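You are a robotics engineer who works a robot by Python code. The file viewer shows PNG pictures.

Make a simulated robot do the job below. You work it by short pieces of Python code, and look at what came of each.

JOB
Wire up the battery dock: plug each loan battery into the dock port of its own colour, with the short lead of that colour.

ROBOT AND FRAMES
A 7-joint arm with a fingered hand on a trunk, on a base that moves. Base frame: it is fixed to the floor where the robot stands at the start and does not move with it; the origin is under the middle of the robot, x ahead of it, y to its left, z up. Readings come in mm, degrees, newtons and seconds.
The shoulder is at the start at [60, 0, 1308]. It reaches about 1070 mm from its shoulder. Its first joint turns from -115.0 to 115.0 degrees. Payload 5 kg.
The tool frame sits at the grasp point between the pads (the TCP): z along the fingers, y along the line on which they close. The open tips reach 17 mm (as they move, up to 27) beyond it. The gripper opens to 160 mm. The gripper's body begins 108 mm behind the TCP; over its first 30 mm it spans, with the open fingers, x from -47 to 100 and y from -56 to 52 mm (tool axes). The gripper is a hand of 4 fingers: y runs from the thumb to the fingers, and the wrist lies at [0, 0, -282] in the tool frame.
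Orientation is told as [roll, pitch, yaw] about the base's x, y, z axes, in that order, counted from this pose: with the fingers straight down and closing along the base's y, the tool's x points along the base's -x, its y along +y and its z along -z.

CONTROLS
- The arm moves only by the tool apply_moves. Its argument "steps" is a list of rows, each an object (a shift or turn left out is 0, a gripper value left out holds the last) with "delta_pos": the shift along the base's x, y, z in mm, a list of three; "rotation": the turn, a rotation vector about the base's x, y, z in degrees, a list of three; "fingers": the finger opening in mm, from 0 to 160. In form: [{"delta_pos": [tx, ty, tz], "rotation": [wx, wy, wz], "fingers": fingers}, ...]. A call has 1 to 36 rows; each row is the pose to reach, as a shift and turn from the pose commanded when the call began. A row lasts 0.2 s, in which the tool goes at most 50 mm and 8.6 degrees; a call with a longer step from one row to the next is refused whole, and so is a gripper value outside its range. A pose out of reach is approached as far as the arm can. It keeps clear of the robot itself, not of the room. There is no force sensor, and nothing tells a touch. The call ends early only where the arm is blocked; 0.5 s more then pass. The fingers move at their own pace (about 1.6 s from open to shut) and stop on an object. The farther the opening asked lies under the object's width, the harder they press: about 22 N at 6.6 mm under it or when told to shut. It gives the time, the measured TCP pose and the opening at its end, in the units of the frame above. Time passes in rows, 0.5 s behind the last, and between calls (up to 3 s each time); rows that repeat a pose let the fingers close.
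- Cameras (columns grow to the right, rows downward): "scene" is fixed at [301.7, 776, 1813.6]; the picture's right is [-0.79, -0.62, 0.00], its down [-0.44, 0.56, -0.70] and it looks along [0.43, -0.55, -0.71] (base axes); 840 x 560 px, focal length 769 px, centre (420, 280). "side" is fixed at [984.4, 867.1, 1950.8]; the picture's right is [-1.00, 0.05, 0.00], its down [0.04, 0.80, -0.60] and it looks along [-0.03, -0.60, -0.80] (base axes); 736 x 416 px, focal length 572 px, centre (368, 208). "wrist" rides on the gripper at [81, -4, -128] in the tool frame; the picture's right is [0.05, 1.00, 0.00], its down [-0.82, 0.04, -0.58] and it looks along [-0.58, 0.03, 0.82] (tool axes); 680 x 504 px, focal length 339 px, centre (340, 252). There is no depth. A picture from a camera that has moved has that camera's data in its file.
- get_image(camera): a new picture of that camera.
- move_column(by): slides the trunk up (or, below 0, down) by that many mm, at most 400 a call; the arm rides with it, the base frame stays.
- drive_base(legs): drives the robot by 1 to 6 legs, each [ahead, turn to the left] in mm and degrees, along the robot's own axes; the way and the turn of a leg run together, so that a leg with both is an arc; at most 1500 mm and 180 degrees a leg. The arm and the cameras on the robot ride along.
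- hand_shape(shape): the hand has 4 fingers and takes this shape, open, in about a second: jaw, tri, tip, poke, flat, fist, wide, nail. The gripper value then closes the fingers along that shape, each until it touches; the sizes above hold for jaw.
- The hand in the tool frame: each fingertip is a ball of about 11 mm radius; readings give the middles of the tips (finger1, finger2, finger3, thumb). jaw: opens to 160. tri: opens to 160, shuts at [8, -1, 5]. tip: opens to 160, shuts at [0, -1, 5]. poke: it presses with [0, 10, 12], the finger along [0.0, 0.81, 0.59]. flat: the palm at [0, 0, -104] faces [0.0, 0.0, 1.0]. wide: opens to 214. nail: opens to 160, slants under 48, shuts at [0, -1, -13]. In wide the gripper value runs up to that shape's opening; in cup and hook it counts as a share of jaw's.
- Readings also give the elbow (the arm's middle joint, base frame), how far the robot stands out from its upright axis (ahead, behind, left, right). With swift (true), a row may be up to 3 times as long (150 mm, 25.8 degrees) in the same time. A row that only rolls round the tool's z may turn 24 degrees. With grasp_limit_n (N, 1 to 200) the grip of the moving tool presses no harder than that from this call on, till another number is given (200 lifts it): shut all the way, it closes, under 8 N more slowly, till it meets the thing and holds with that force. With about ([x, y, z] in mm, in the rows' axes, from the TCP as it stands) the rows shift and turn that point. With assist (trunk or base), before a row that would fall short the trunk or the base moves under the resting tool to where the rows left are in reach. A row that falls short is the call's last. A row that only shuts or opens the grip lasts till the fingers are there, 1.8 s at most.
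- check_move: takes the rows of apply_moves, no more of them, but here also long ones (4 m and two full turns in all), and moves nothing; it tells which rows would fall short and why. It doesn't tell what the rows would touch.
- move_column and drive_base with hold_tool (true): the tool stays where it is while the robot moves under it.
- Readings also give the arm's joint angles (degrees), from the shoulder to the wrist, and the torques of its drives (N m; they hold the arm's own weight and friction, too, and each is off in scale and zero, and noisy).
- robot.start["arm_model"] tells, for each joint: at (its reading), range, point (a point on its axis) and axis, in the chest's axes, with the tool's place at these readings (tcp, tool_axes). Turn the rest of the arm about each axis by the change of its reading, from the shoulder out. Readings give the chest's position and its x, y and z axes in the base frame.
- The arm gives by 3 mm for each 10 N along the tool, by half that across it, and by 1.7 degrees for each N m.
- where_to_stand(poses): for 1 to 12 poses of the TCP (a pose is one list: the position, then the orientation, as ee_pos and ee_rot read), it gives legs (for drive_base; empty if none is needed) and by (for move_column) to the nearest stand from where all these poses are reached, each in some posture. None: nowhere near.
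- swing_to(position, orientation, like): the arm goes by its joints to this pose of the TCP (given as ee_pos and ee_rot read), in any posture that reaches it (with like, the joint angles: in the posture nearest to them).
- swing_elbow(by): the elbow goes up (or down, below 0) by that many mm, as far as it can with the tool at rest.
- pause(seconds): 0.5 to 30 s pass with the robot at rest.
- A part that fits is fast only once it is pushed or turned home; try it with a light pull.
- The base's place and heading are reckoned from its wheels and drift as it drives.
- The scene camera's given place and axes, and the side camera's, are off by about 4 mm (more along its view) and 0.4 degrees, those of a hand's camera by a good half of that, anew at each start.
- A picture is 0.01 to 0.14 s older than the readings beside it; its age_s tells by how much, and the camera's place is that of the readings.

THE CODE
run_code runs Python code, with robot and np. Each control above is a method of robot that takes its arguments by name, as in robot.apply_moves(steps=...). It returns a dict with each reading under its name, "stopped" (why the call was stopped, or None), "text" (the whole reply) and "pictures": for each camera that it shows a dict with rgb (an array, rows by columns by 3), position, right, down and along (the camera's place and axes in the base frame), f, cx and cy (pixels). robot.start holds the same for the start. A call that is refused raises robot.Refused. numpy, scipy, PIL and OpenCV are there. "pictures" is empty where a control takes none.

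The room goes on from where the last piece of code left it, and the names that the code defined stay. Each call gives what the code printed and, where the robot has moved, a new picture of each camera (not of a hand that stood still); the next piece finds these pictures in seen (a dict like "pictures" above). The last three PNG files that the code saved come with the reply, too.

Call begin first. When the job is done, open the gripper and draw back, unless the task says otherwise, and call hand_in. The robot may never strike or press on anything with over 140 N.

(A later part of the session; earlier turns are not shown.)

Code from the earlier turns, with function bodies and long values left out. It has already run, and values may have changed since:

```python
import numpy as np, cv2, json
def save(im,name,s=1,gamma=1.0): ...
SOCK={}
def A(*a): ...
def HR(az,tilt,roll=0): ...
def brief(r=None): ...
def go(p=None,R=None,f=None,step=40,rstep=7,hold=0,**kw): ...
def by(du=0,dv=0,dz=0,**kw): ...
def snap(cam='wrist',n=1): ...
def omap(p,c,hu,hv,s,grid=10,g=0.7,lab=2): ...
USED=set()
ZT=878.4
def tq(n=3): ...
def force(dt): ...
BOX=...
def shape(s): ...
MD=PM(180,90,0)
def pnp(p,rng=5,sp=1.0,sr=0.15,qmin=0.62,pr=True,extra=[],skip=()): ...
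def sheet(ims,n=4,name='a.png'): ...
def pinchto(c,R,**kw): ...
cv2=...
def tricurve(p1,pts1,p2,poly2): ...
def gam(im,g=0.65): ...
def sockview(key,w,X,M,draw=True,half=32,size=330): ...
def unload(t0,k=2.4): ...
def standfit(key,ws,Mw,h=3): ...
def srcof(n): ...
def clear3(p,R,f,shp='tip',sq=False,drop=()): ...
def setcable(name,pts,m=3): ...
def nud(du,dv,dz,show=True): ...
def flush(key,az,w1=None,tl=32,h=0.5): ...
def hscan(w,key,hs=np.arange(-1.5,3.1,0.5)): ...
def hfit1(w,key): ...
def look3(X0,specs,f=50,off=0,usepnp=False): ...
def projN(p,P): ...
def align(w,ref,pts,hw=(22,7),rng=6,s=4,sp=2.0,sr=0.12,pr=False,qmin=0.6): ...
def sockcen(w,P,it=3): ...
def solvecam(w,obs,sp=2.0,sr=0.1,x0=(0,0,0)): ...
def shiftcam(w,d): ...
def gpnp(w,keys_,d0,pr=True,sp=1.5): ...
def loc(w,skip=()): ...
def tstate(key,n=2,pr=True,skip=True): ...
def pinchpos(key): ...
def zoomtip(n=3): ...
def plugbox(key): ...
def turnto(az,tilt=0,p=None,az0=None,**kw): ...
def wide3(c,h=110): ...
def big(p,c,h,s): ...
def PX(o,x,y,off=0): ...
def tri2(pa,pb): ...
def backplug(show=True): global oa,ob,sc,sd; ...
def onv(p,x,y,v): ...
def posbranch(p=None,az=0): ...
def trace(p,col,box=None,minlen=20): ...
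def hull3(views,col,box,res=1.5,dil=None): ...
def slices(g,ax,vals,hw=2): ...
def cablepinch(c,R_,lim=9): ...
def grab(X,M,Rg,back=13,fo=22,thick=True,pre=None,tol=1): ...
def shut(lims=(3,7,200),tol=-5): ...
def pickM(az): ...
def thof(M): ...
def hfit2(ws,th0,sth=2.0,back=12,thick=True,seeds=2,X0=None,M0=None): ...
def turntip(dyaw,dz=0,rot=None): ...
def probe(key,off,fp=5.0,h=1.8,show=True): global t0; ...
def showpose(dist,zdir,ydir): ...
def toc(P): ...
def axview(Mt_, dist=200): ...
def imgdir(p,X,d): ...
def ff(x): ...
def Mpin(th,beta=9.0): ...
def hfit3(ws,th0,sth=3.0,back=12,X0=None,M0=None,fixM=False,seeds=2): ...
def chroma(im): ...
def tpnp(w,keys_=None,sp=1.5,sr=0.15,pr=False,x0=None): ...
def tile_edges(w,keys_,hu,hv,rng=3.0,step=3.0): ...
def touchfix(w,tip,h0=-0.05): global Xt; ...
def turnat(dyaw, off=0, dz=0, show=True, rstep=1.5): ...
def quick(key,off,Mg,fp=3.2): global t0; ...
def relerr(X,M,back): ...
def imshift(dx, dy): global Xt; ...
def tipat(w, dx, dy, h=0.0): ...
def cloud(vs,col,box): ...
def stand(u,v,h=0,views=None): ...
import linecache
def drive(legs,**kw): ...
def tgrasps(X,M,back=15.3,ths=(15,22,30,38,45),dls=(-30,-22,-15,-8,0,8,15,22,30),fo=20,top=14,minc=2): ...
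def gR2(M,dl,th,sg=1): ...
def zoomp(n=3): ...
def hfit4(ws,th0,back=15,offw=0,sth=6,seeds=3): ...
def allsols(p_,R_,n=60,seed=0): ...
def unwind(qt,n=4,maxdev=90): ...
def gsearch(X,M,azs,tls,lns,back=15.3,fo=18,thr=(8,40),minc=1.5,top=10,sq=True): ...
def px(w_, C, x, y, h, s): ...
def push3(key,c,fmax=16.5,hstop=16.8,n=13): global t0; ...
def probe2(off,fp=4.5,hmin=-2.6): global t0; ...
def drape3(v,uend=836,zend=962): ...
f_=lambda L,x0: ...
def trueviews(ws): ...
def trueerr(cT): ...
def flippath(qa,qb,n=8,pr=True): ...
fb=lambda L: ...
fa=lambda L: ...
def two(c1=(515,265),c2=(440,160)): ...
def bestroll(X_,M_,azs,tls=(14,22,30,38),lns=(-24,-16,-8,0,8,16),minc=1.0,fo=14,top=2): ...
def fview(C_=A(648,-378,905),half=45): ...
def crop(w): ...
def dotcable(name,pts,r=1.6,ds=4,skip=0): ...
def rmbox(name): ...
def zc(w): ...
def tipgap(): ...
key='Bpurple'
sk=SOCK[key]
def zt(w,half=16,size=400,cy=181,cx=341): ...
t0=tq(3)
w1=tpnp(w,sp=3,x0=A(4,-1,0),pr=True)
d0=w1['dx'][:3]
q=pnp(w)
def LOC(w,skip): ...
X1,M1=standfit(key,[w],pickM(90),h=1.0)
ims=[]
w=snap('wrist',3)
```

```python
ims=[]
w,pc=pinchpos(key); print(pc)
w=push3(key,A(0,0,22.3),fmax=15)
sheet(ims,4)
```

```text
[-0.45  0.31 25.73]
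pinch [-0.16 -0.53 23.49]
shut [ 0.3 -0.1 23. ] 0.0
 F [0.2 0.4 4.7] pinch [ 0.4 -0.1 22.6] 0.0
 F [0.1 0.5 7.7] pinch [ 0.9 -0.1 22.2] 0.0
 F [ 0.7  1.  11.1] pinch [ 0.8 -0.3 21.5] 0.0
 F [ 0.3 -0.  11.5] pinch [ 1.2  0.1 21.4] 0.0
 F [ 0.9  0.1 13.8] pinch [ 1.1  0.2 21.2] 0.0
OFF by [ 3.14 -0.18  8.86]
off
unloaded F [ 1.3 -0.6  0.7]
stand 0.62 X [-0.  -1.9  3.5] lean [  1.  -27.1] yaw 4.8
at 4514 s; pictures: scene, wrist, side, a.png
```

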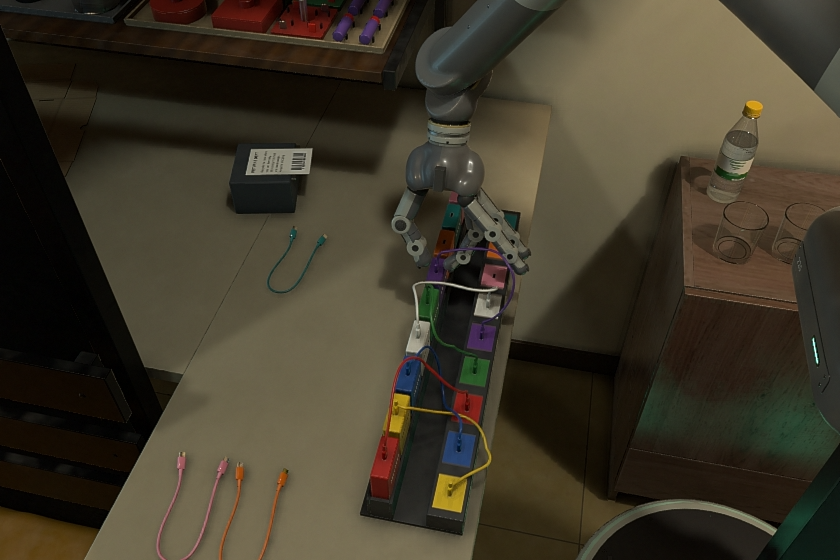

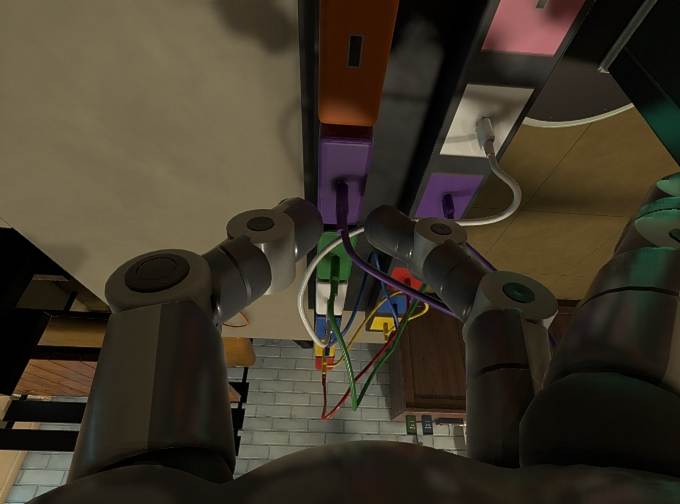

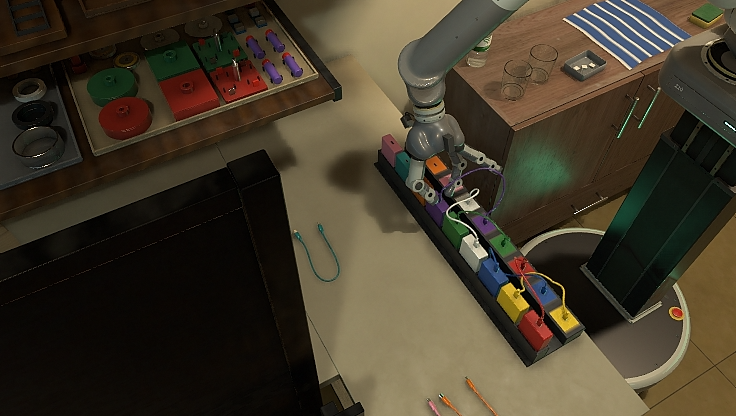

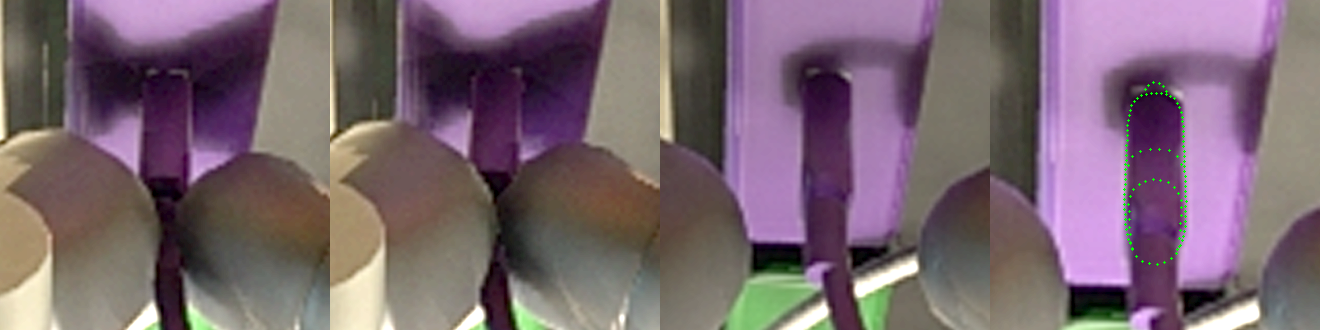

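```python
USED.add(key); plugbox(key); LOC=None
by(0,-22,40,step=10,tol=-5); by(-10,-25,70,step=15,tol=-5)
go(A(690,-260,1140),HR(45,25)); wA=snap('wrist',2)
go(A(620,-230,1120),HR(0,25)); wB=snap('wrist',2)
go(A(600,-220,1180),HR(0,0)); brief()
posbranch(A(640,-200,1150)); go(A(640,-240,1170),HR(0,0)); brief()
```

```text
t 4522.8 at [ 601.  -218.6 1181. ] err [1.  1.4 1. ] rerr [-0.3 -0.   0.1] gap 18.4 q [  -8   12  -31  128 -158  -48   74] elb [ 343.  -82. 1730.] 
posbranch tilt 25 dev 28 [  18.    9.   -5.  143. -108.  -12.    4.] [  64.   13.   43.  143.   10.    5. -125.]
path: hand (125.8, 'f2nail', 'archG6', np.float64(0.77)) arm (328.1, 18, 'shelf') dev 27
t 4525.3 at [ 641.1 -200.5 1151.5] err [ 1.1 -0.5  1.5] rerr [0.1 0.1 0.1] gap 18.4 q [  14    9   -9  143 -108  -14    5] elb [ 322. -109. 1736.] 
path: hand (118.2, 'f3', 'archG7', np.float64(0.62)) arm (369.1, 18, 'archG6') dev 30
t 4529.2 at [ 640.6 -200.6 1151.1] err [ 0.6 -0.6  1.1] rerr [-0.3  0.1 -0.2] gap 18.4 q [  65   13   45  143    1    5 -116] elb [ 299. -169. 1731.] 
t 4530.6 at [ 638.7 -238.7 1171. ] err [-1.3  1.3  1. ] rerr [ 0.2 -0.2 -0.2] gap 18.4 q [  43   18   24  122  -24   49 -115] elb [ 350. -178. 1717.]
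at 4531 s; pictures: scene, wrist, side
```

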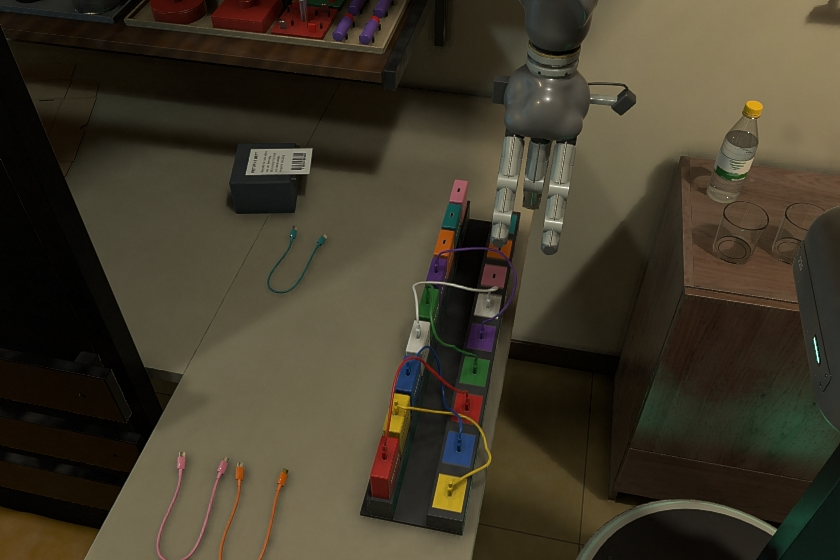

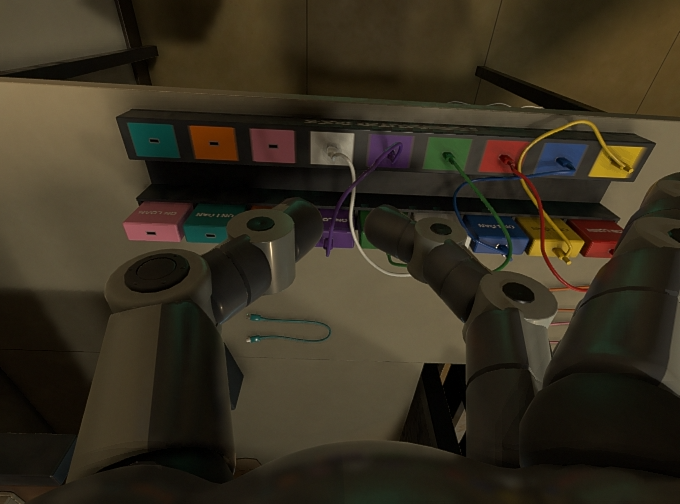

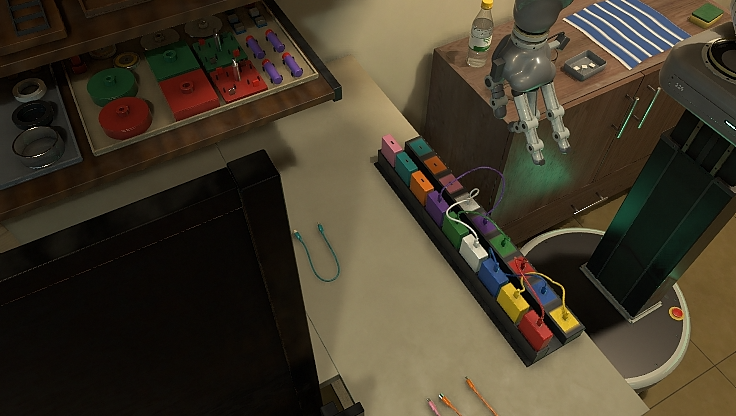

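```python
for n in ['tricurve','setcable','dotcable','rmbox','cablepinch','tgrasps','gsearch','bestroll','grab','relerr','shut','locate','look3','viewpose','two','fview','hfit4','attip','hover','nud','shove','touchfix','tstate','land','probe2','turnto','pinchto']:
    print(srcof(n))
```

```text
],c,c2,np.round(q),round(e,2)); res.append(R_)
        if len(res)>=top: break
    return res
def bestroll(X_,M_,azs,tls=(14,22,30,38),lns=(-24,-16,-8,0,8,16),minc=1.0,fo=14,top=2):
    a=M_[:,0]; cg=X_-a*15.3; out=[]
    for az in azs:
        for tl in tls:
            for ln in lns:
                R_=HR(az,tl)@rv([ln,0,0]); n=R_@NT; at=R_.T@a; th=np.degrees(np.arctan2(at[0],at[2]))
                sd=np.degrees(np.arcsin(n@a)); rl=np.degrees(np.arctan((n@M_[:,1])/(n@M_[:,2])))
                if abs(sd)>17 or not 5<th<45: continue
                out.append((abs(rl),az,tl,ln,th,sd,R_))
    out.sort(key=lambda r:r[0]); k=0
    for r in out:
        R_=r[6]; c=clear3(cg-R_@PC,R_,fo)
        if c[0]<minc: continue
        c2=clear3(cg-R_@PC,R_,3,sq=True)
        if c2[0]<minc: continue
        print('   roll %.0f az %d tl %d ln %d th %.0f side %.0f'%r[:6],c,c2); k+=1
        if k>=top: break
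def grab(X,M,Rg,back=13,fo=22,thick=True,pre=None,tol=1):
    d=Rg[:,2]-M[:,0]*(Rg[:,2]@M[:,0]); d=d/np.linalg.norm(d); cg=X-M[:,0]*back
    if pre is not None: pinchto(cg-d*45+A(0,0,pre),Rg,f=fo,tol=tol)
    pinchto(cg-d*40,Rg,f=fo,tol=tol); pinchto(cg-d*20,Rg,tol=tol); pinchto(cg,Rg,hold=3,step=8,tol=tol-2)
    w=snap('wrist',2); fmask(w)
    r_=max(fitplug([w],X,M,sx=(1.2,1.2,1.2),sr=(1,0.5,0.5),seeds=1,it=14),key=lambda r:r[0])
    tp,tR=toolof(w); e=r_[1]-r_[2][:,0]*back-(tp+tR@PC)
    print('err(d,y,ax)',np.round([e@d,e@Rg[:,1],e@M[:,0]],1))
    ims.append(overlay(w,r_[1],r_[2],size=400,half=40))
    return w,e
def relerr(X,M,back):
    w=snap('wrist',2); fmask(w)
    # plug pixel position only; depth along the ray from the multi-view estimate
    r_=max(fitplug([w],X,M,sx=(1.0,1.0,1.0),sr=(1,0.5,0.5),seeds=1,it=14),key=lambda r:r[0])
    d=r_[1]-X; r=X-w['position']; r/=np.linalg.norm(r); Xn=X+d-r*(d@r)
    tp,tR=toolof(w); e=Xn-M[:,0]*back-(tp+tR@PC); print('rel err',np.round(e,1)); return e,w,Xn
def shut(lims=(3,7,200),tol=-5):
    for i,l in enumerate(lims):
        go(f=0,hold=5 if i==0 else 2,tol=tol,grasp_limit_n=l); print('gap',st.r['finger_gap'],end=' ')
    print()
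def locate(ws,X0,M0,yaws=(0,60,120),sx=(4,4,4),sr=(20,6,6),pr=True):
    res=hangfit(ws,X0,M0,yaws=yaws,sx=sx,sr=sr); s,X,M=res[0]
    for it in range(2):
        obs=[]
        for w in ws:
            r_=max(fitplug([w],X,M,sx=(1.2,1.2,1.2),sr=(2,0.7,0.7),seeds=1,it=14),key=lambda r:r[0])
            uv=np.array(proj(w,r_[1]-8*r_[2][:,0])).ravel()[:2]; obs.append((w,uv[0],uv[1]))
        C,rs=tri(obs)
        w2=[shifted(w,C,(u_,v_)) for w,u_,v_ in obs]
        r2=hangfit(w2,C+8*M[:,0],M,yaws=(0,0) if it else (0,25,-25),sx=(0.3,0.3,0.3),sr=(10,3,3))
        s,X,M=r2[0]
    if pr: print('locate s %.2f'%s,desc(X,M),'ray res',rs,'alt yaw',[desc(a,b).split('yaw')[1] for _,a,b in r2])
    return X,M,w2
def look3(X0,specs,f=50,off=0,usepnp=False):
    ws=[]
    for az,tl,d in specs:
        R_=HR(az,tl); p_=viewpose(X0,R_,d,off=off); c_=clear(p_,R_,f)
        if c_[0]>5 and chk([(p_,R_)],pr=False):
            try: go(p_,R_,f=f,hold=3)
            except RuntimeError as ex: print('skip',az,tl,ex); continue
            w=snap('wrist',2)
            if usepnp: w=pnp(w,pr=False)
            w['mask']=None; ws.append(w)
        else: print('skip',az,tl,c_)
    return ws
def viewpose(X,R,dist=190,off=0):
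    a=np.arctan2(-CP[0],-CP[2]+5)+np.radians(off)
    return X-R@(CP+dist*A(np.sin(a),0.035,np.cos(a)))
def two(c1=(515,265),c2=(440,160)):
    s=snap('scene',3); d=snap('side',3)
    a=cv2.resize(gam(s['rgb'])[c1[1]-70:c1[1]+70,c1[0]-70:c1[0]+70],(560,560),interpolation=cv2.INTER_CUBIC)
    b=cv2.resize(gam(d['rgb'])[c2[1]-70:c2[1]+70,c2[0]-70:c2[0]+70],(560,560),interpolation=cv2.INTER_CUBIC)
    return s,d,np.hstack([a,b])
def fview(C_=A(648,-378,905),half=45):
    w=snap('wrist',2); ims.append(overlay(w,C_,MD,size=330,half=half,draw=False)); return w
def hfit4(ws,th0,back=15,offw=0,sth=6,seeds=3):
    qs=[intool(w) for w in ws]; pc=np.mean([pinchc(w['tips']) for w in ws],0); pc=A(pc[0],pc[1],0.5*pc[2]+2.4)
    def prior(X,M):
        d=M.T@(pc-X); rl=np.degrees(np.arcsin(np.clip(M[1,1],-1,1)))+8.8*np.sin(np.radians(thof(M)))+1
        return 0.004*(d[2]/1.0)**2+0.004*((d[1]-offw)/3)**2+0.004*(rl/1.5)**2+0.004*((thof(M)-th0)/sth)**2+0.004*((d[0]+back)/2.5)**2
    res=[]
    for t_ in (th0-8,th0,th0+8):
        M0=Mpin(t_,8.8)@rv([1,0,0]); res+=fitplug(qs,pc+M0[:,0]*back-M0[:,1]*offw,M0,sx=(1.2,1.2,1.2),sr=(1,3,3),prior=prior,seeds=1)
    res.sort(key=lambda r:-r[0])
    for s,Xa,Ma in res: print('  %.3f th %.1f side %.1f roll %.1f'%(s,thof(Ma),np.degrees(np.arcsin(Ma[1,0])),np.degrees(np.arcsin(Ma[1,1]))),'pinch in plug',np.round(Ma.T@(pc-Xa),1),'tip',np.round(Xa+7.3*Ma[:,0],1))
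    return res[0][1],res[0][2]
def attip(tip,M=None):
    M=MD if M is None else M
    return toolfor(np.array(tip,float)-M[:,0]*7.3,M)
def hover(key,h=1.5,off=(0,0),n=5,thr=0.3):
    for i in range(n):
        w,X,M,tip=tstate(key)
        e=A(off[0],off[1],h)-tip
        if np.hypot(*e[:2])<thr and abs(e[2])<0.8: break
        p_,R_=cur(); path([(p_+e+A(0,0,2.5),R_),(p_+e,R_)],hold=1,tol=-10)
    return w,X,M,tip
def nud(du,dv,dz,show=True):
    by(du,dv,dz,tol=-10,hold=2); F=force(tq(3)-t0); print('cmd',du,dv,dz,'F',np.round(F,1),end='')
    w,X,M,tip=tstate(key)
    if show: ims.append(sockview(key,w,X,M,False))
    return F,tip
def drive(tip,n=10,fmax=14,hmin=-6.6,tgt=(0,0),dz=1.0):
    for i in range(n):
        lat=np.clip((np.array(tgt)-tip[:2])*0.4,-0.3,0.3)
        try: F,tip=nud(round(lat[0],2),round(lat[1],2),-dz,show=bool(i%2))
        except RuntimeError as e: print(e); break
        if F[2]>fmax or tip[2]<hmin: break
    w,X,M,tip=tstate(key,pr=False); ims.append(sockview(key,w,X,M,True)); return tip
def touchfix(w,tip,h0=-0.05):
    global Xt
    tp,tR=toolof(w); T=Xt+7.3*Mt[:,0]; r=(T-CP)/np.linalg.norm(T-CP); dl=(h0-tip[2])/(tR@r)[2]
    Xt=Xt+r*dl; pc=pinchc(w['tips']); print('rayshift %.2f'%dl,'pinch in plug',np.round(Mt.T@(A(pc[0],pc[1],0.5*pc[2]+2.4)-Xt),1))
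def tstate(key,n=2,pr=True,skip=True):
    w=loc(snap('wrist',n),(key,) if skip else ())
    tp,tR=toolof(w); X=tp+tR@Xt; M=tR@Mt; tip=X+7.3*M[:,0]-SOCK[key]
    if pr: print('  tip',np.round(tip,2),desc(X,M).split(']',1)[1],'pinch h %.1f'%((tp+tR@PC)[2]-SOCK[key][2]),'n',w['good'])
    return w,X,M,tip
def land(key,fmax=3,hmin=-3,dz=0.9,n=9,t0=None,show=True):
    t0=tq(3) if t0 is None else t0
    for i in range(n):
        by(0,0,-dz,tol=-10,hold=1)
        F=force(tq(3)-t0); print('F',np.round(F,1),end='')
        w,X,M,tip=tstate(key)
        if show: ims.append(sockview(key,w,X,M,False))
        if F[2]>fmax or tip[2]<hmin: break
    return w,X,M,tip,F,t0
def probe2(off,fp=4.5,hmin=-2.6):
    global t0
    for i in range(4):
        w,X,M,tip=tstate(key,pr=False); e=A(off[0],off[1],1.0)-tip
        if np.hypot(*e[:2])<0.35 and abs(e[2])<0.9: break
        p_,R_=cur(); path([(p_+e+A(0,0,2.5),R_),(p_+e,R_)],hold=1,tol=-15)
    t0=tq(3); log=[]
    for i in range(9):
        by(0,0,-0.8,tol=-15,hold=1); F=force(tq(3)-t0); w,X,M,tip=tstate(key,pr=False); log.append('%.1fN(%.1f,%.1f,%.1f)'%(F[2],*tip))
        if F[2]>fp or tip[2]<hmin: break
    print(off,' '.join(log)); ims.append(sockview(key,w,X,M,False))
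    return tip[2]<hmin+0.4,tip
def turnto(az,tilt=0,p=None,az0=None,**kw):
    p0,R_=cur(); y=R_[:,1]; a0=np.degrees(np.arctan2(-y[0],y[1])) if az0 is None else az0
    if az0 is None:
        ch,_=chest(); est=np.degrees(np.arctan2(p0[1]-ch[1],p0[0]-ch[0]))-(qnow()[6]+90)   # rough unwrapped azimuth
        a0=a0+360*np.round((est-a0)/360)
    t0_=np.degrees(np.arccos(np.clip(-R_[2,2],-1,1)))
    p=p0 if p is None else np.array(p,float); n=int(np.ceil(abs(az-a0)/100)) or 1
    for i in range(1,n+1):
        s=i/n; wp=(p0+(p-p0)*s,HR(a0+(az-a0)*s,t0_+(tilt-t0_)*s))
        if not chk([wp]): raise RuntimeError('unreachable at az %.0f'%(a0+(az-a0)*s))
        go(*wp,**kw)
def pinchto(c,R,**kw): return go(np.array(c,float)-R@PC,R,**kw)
at 4531 s; pictures: none, as the robot has not moved
```

```python
for n in ['tricurve','setcable','dotcable','rmbox','cablepinch','tgrasps','gsearch','shove','unload','posbranch']:
    print(srcof(n))
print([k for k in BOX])
```

```text
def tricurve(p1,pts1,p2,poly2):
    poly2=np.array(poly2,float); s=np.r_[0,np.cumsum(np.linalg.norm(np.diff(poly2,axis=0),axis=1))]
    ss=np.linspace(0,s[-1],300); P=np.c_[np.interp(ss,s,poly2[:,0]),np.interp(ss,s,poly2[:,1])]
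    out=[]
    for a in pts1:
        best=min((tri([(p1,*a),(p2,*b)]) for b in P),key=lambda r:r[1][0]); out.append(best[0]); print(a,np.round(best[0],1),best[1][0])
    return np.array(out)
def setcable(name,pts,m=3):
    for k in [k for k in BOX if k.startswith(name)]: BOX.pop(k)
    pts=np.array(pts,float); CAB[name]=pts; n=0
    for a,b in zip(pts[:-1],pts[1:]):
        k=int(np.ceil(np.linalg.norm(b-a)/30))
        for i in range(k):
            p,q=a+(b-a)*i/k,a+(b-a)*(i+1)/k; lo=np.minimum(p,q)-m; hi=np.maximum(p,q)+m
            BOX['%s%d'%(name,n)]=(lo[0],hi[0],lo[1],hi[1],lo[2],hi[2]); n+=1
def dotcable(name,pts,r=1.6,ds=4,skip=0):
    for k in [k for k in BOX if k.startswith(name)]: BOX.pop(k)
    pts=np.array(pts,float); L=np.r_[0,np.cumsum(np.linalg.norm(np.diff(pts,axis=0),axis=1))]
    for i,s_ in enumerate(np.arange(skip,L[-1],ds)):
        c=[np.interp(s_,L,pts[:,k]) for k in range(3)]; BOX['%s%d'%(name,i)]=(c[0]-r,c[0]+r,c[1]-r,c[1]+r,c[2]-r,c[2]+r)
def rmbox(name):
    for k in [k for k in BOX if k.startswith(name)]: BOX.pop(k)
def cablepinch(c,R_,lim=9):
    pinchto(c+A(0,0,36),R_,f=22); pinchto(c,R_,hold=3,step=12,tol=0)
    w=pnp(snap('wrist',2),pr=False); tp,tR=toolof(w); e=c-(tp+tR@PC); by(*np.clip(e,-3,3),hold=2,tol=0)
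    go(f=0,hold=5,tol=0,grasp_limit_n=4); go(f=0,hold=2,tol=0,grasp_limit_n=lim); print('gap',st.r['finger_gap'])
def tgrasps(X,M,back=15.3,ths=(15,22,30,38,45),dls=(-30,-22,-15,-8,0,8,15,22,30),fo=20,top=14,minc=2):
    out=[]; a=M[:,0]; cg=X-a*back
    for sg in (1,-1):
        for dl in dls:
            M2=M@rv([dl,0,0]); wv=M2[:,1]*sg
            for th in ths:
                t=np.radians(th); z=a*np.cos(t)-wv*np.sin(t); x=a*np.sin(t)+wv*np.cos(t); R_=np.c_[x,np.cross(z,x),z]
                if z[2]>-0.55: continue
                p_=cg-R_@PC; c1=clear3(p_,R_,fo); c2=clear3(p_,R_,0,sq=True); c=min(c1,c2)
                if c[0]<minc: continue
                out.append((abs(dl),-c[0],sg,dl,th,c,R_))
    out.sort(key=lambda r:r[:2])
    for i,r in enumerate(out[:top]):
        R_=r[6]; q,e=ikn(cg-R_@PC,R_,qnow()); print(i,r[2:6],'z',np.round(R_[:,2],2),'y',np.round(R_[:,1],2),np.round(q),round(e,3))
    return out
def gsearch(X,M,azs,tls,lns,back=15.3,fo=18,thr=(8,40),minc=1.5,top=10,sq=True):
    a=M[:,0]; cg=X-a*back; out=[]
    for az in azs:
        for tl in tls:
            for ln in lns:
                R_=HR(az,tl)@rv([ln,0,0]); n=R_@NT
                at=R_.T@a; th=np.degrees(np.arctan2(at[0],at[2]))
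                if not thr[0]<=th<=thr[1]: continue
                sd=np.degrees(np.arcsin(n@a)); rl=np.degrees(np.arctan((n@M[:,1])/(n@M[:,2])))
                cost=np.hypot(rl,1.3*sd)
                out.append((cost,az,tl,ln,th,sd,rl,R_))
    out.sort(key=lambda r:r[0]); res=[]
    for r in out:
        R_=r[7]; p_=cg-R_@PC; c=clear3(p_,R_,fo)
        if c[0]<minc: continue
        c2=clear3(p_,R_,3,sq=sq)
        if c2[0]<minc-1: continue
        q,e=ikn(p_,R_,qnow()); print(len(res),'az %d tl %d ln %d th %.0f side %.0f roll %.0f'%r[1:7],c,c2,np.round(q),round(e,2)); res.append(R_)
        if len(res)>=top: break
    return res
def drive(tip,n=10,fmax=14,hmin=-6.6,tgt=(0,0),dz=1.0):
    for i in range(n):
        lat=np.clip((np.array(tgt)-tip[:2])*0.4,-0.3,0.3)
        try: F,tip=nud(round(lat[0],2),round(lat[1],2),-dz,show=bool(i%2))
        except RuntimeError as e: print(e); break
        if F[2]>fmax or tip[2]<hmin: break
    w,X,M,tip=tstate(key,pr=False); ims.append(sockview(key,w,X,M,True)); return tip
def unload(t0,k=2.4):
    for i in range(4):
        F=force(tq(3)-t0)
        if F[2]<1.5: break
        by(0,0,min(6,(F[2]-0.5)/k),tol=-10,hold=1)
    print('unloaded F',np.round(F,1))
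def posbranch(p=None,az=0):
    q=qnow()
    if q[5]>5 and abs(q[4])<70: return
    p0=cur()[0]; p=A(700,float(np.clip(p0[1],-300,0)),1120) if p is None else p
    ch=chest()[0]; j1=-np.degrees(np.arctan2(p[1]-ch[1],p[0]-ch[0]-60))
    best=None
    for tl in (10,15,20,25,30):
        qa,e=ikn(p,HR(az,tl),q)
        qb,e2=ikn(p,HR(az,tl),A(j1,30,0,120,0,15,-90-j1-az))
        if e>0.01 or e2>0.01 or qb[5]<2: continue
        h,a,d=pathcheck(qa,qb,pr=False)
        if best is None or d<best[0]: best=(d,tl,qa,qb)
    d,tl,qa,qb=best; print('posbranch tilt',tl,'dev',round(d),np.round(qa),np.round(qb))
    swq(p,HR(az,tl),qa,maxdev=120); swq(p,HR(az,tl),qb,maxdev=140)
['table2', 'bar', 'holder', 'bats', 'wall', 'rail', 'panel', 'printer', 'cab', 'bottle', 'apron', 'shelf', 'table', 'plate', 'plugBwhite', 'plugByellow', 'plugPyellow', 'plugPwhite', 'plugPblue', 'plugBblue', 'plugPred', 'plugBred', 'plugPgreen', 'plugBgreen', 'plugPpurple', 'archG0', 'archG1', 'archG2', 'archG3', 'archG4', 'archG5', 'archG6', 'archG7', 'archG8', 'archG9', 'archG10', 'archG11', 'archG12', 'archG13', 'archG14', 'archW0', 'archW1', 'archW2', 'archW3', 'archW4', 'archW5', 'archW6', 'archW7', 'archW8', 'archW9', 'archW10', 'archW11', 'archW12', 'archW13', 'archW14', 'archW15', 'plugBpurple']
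at 4531 s; pictures: none, as the robot has not moved
```

```python
s=snap('scene',3); w=pnp(snap('wrist',3),pr=False); d=snap('side',3)
def zoomgrid(p,x0,y0,wd,ht,k,stp=10):
    im=cv2.resize(gam(p['rgb'])[y0:y0+ht,x0:x0+wd],(wd*k,ht*k),interpolation=cv2.INTER_CUBIC).copy()
    for x in range((x0//stp+1)*stp,x0+wd,stp):
        X=int((x-x0+0.5)*k); cv2.line(im,(X,0),(X,6),(255,255,0),1)
        if x%(2*stp)==0: cv2.putText(im,str(x),(X-12,18),cv2.FONT_HERSHEY_SIMPLEX,0.38,(255,255,0),1)
    for y in range((y0//stp+1)*stp,y0+ht,stp):
        Y=int((y-y0+0.5)*k); cv2.line(im,(0,Y),(6,Y),(255,255,0),1)
        if y%(2*stp)==0: cv2.putText(im,str(y),(8,Y+4),cv2.FONT_HERSHEY_SIMPLEX,0.38,(255,255,0),1)
    return im
save(np.hstack([zoomgrid(s,410,225,130,130,5),zoomgrid(w,300,130,130,130,5)]),'a.png')
```

```text
at 4531 s; pictures: a.png
```

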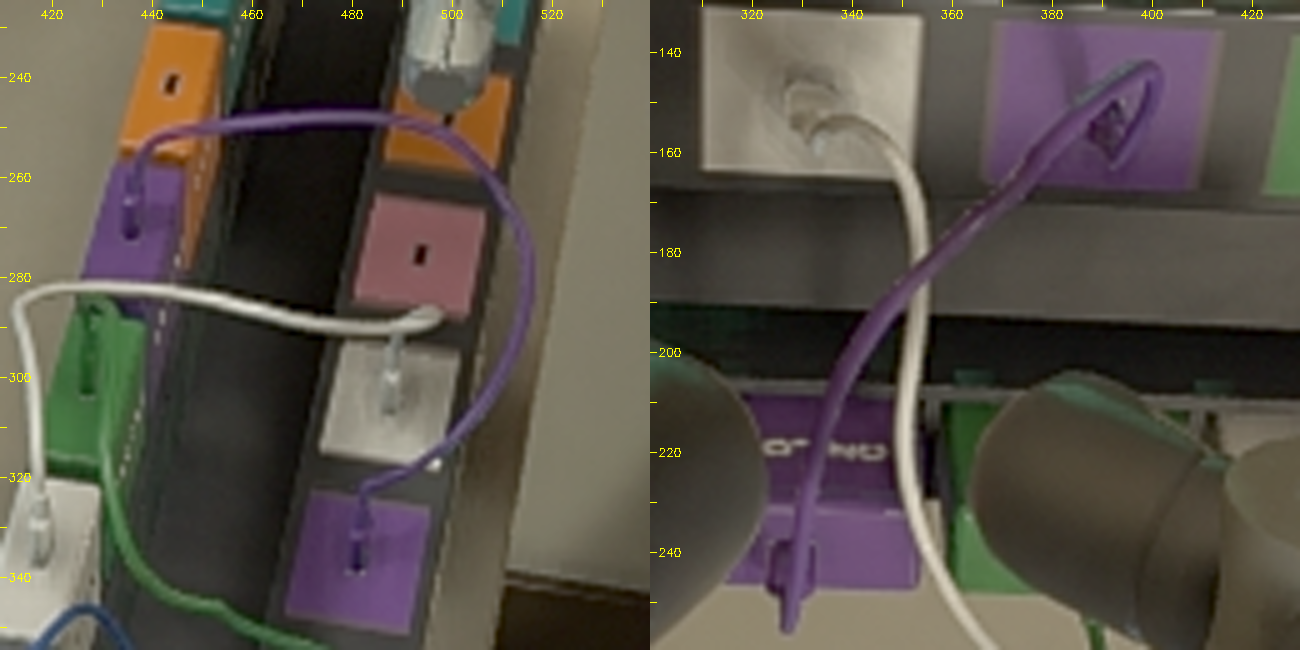

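```python
P=tricurve(s,[(437,256),(445,251),(465,248.5),(487,248),(503,254),(513,268),(514,288),(503,310),(490,319)],w,[(327,255),(330,232),(338,205),(352,185),(372,166),(388,148),(400,142),(402,146),(393,162)])
```

```text
(437, 256) [ 771.1 -248.4 1008.6] 0.42
(445, 251) [ 759.3 -248.  1022.1] 0.01
(465, 248.5) [ 729.2 -246.2 1034.8] 0.05
(487, 248) [ 696.4 -241.3 1046.7] 0.05
(503, 254) [ 671.8 -230.5 1049.7] 0.03
(513, 268) [ 654.6 -212.8 1042.1] 0.02
(514, 288) [ 648.9 -191.  1024.5] 0.02
(503, 310) [ 660.5 -182.4  984.5] 0.0
(490, 319) [ 678.1 -181.7  961.3] 0.08
at 4531 s; pictures: none, as the robot has not moved
```

```python
setcable('archP',np.vstack([[[772,-247.7,996]],P,[[688,-181.5,945]]]))
print(BOX['panel'],BOX['table2'],BOX['rail'],BOX['shelf'])
go(A(600,-240,1180),HR(0,0))
stand(330,-100,0,views=(A(760,-300,1150),A(745,-390,1100)))
```

```text
(1125, 2500, -45, 110, 0, 1800) (1125, 2500, -895, -45, 850, 878.4) (880, 915, -895, -870, 1000, 2000) (886, 2500, -895, -462, 1146, 2000)
legs [[  0.  -7.]
 [164.   0.]
 [  0.   7.]]
base [325. -96.] -0.1 
(array([ 327.76, -100.74]), np.float64(-0.16547342825005204))
pnp [-0.12  0.    0.02 -0.   -0.02  0.01] n 6 good 6 med 0.14
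pnp [-0.06 -0.01 -0.02  0.   -0.01  0.  ] n 6 good 5 med 0.08
reloc yaw 0.26 shift [0.07 0.75 1.09]
base (array([ 326.58, -101.32]), np.float64(0.10707702531089315))
t 4538.6 at [ 744.4 -389.1 1101. ] err [-0.8 -0.2  1. ] rerr [-0.1  0.1 -0.3] gap 18.4 q [  54   28   18  120  -25   40 -126] elb [ 522. -269. 1684.]
at 4539 s; pictures: scene, wrist, side
```

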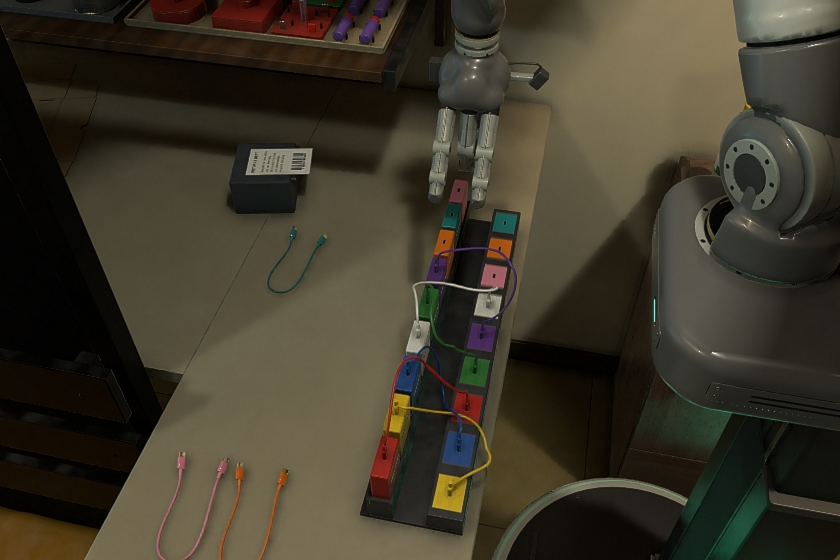

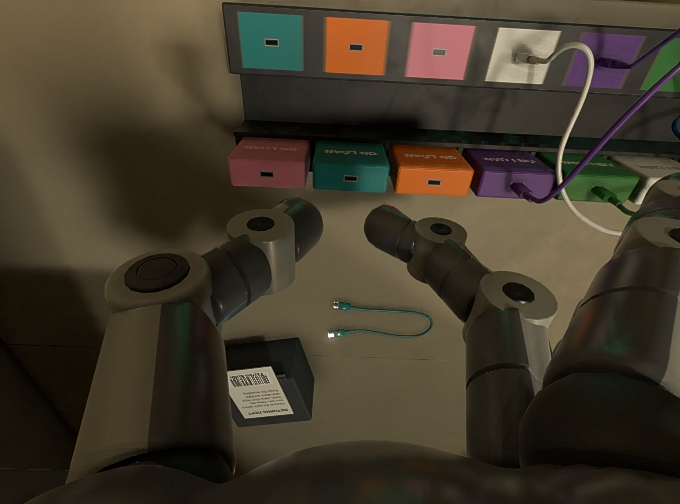

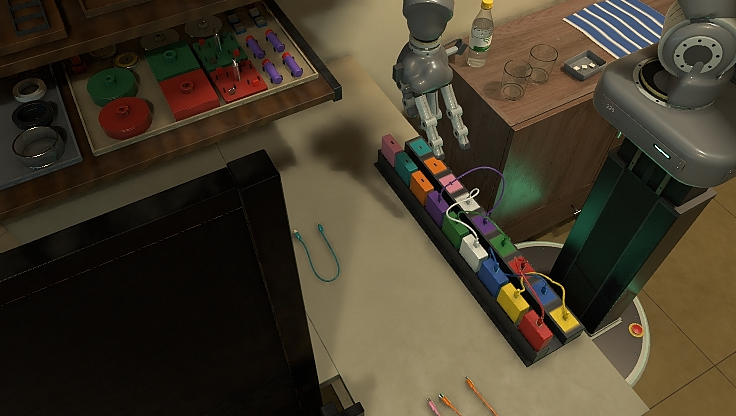

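```python
go(A(820,-300,1170),HR(0,0)); go(A(900,-50,1170),HR(0,0)); go(A(960,140,1120),HR(0,0)); go(A(985,140,1010),HR(0,0),f=60,hold=3); brief()
w=snap('wrist',3)
save(omap(w,A(985,150,ZT+3),110,110,4),'a.png')
print(srcof('omap'))
```

```text
t 4545.0 at [ 985.4  140.1 1010.8] err [0.4 0.1 0.8] rerr [-0.   0.2  0.1] gap 59.1 q [ -9  58  20  80 -38  55 -68] elb [ 726.  -38. 1536.] 
Traceback (most recent call last):
  File "code621", line 4, in <module>
    print(srcof('omap'))
          ~~~~~^^^^^^^^
  File "code187", line 2, in srcof
    f=globals()[n]; fn=f.__code__.co_filename; L=linecache.cache[fn][2]; i=f.__code__.co_firstlineno-1
                                                 ~~~~~~~~~~~~~~~^^^^
KeyError: '<string>'
at 4545 s; pictures: scene, wrist, side, a.png
```

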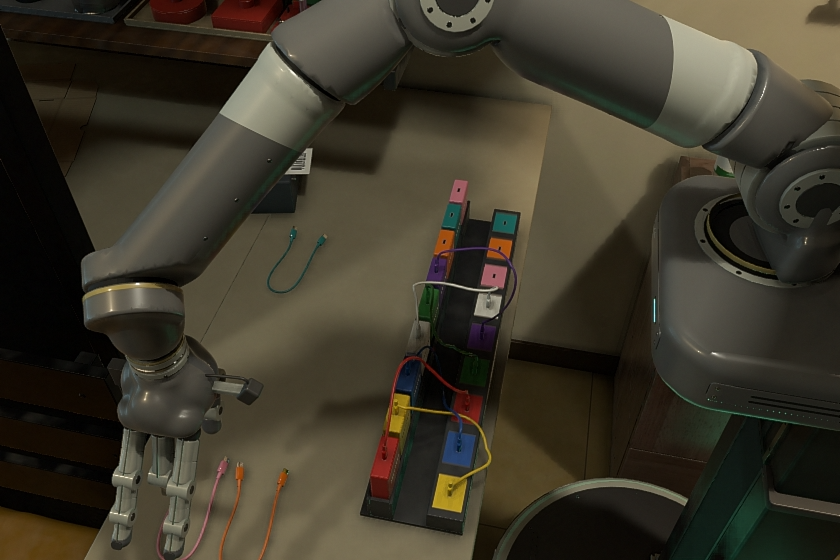

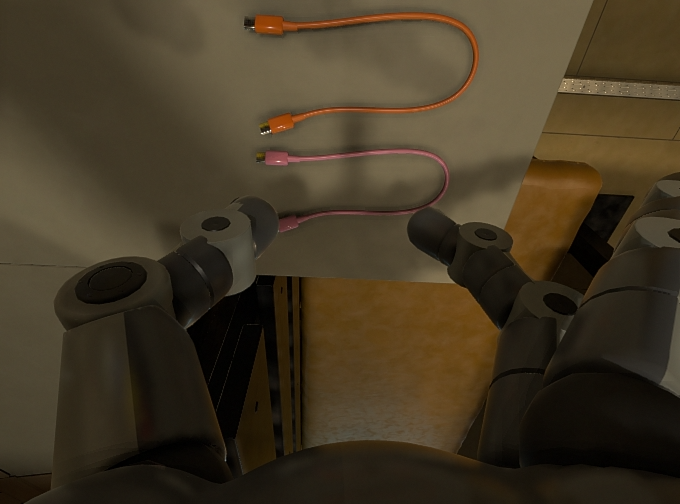

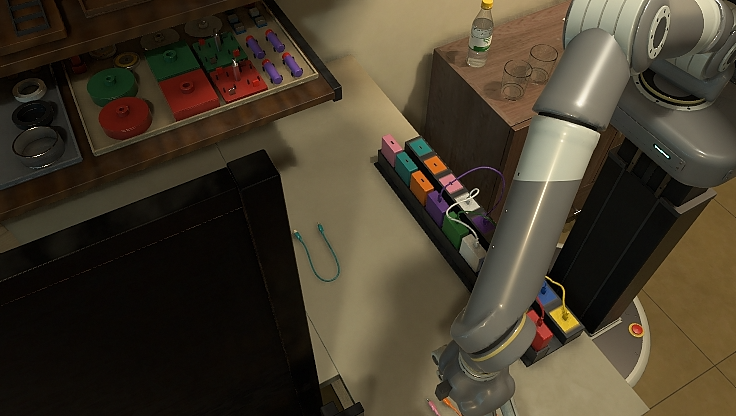

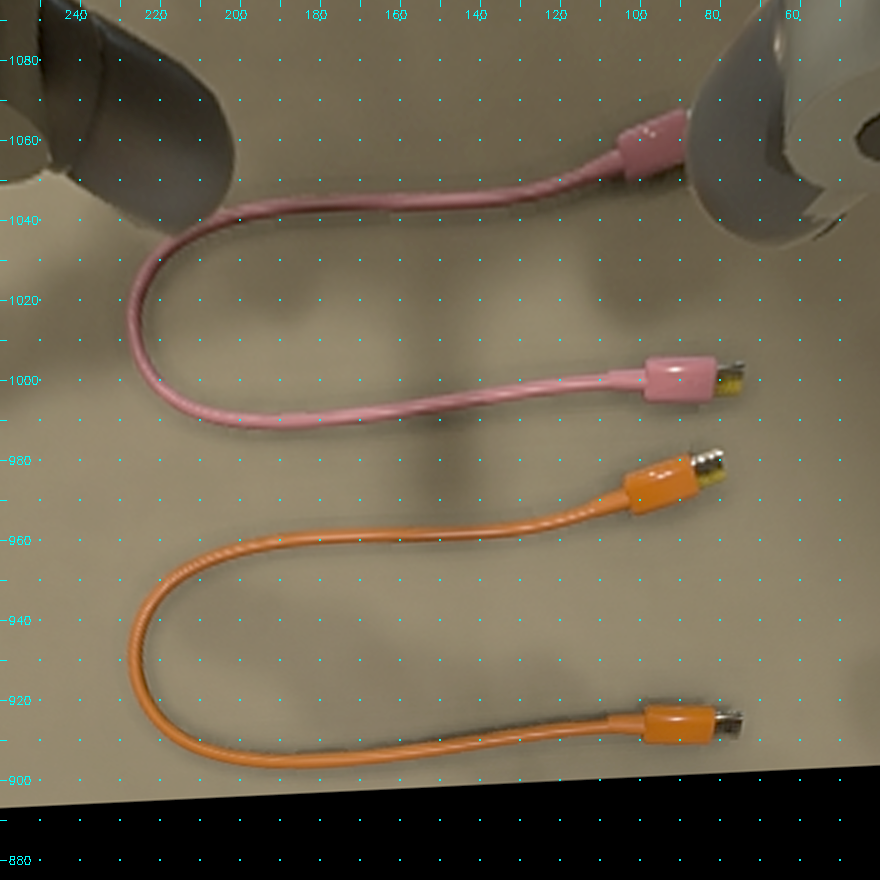

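```python
ks=sorted([k for k in linecache.cache if k.startswith('code')],key=lambda k:int(k[4:]))
hits=[k for k in ks if any('npick(' in l for l in linecache.cache[k][2])]
print(hits)
k0=int(hits[-2][4:]) if 'hits' in ''.join(linecache.cache[hits[-1]][2]) else int(hits[-1][4:])
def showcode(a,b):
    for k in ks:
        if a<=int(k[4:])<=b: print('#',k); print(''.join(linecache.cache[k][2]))
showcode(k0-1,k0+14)
```

```text
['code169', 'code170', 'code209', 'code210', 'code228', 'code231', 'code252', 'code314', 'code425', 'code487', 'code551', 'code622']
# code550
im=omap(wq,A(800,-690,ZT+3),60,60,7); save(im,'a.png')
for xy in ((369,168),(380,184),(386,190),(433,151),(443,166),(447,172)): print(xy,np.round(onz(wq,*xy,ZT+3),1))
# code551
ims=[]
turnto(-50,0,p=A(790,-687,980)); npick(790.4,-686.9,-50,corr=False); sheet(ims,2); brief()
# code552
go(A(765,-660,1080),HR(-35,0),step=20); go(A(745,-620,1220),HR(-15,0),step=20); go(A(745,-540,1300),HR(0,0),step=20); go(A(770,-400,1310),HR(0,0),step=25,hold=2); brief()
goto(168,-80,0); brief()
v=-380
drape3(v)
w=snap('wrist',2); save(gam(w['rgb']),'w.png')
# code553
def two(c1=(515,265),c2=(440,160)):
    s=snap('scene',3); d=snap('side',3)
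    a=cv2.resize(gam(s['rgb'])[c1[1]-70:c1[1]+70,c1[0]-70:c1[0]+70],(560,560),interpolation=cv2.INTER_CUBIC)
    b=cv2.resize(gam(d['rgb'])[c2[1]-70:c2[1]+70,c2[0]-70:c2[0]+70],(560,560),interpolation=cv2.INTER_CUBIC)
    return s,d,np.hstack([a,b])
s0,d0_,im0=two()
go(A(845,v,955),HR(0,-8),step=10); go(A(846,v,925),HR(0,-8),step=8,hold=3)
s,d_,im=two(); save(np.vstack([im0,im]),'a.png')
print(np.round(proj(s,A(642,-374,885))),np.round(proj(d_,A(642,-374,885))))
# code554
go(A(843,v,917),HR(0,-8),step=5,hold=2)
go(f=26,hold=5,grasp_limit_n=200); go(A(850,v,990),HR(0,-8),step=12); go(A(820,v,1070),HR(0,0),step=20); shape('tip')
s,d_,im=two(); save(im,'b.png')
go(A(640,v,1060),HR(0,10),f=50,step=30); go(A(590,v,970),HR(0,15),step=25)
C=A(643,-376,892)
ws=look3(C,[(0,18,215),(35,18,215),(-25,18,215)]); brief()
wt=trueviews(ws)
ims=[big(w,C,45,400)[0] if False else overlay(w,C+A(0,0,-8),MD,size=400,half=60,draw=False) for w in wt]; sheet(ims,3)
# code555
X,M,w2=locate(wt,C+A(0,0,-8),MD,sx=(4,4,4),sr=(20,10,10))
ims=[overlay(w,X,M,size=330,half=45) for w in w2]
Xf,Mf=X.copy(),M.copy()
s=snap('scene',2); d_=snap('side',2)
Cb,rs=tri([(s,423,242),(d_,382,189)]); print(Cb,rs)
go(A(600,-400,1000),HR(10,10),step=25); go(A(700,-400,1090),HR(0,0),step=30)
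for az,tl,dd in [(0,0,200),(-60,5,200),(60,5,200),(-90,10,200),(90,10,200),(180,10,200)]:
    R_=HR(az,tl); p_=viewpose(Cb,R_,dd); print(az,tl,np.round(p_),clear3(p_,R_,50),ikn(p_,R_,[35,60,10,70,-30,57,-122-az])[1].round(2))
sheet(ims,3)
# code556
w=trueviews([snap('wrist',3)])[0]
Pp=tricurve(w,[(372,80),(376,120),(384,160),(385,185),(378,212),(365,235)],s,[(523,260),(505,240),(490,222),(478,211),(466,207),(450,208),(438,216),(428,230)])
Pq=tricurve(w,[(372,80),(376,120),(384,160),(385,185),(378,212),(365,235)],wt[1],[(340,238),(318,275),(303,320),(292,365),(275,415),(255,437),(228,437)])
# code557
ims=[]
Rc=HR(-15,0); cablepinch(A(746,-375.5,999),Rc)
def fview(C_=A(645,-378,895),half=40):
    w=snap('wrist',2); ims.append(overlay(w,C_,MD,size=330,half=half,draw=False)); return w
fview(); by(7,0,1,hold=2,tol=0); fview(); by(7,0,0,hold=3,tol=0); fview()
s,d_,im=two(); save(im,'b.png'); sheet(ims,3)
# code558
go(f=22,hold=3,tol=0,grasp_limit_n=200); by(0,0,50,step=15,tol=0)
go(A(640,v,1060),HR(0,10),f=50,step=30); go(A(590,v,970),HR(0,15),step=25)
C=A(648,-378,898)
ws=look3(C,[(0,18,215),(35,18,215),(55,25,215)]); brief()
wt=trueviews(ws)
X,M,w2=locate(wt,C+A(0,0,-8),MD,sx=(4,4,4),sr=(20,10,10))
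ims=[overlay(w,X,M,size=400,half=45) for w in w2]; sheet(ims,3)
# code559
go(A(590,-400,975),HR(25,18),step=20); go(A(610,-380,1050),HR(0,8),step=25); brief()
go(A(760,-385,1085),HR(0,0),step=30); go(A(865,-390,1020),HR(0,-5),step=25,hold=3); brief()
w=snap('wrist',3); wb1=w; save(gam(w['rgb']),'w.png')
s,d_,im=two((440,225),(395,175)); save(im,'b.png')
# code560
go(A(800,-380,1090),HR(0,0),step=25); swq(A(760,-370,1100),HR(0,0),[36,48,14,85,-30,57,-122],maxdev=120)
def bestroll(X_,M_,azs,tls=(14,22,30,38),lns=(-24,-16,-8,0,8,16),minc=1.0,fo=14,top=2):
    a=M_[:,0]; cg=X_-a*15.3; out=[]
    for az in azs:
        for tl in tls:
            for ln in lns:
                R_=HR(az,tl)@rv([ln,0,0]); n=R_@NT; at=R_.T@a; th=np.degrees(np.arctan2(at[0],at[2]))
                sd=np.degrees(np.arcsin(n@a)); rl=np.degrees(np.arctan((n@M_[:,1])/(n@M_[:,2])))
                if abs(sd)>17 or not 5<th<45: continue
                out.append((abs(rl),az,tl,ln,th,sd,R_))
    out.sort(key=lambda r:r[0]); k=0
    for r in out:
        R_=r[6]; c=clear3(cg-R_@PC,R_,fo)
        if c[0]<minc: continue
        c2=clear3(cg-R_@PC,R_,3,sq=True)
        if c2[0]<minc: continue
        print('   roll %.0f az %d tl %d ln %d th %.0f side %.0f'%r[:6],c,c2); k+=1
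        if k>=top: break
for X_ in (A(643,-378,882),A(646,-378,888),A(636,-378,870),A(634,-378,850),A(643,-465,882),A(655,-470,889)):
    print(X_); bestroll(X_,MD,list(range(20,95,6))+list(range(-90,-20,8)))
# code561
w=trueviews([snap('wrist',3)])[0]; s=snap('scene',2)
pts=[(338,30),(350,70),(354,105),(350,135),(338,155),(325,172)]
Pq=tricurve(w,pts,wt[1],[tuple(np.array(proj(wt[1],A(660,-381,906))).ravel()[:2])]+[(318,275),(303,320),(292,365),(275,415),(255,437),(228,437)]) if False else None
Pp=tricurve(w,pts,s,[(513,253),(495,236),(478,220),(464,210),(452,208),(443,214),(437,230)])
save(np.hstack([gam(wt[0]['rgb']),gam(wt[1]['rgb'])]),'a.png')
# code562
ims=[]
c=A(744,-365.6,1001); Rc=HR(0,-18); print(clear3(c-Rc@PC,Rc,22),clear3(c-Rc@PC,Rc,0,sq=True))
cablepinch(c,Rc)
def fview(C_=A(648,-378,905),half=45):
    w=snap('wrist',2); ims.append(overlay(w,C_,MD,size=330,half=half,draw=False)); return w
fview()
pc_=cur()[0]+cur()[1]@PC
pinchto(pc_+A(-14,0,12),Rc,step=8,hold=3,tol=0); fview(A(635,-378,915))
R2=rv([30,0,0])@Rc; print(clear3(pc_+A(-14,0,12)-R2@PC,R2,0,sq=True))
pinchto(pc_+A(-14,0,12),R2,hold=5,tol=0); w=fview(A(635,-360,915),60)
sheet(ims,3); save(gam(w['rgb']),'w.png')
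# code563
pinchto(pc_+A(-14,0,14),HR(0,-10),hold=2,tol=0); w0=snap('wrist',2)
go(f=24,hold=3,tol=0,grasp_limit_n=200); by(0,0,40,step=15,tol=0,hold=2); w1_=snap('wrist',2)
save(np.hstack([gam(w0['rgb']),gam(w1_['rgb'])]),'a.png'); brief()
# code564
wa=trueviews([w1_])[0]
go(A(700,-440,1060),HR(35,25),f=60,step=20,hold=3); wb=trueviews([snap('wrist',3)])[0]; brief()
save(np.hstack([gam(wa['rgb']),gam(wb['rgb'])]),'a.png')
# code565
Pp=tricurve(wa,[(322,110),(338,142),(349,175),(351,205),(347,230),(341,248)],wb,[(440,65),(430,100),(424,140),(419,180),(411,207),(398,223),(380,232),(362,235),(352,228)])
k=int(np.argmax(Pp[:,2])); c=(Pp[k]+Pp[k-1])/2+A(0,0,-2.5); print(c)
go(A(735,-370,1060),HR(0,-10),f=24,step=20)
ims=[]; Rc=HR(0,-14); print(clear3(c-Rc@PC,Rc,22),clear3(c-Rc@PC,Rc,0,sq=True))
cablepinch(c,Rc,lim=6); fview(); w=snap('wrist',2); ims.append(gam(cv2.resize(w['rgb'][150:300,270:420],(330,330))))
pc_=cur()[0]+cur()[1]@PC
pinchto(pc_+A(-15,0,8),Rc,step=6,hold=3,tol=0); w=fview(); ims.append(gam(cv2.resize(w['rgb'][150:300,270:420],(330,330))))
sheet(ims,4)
at 4545 s; pictures: none, as the robot has not moved
```

```python
ims=[]
shape('nail')
for az in (-83,-75,-70): print(az,clear3(A(998.3,127,ZT+20),HR(az,0),22))
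turnto(-72,0,p=A(985,140,990),f=22); brief()
w=snap('wrist',3); save(omap(w,A(998,120,ZT+2),40,40,8),'b.png')
```

```text
-83 (-8.1, 'f3', 'panel')
-75 (-2.0, 'f2nail', 'table')
-70 (-2.0, 'f2nail', 'table')
every row is in reach
t 4548.6 at [985.2 140.9 990.6] err [0.2 0.9 0.6] rerr [ 0.  -0.1 -0.2] gap 25.9 q [-18  58   5  79 -20  50  -5] elb [ 716.   12. 1533.]
at 4549 s; pictures: scene, wrist, side, b.png
```

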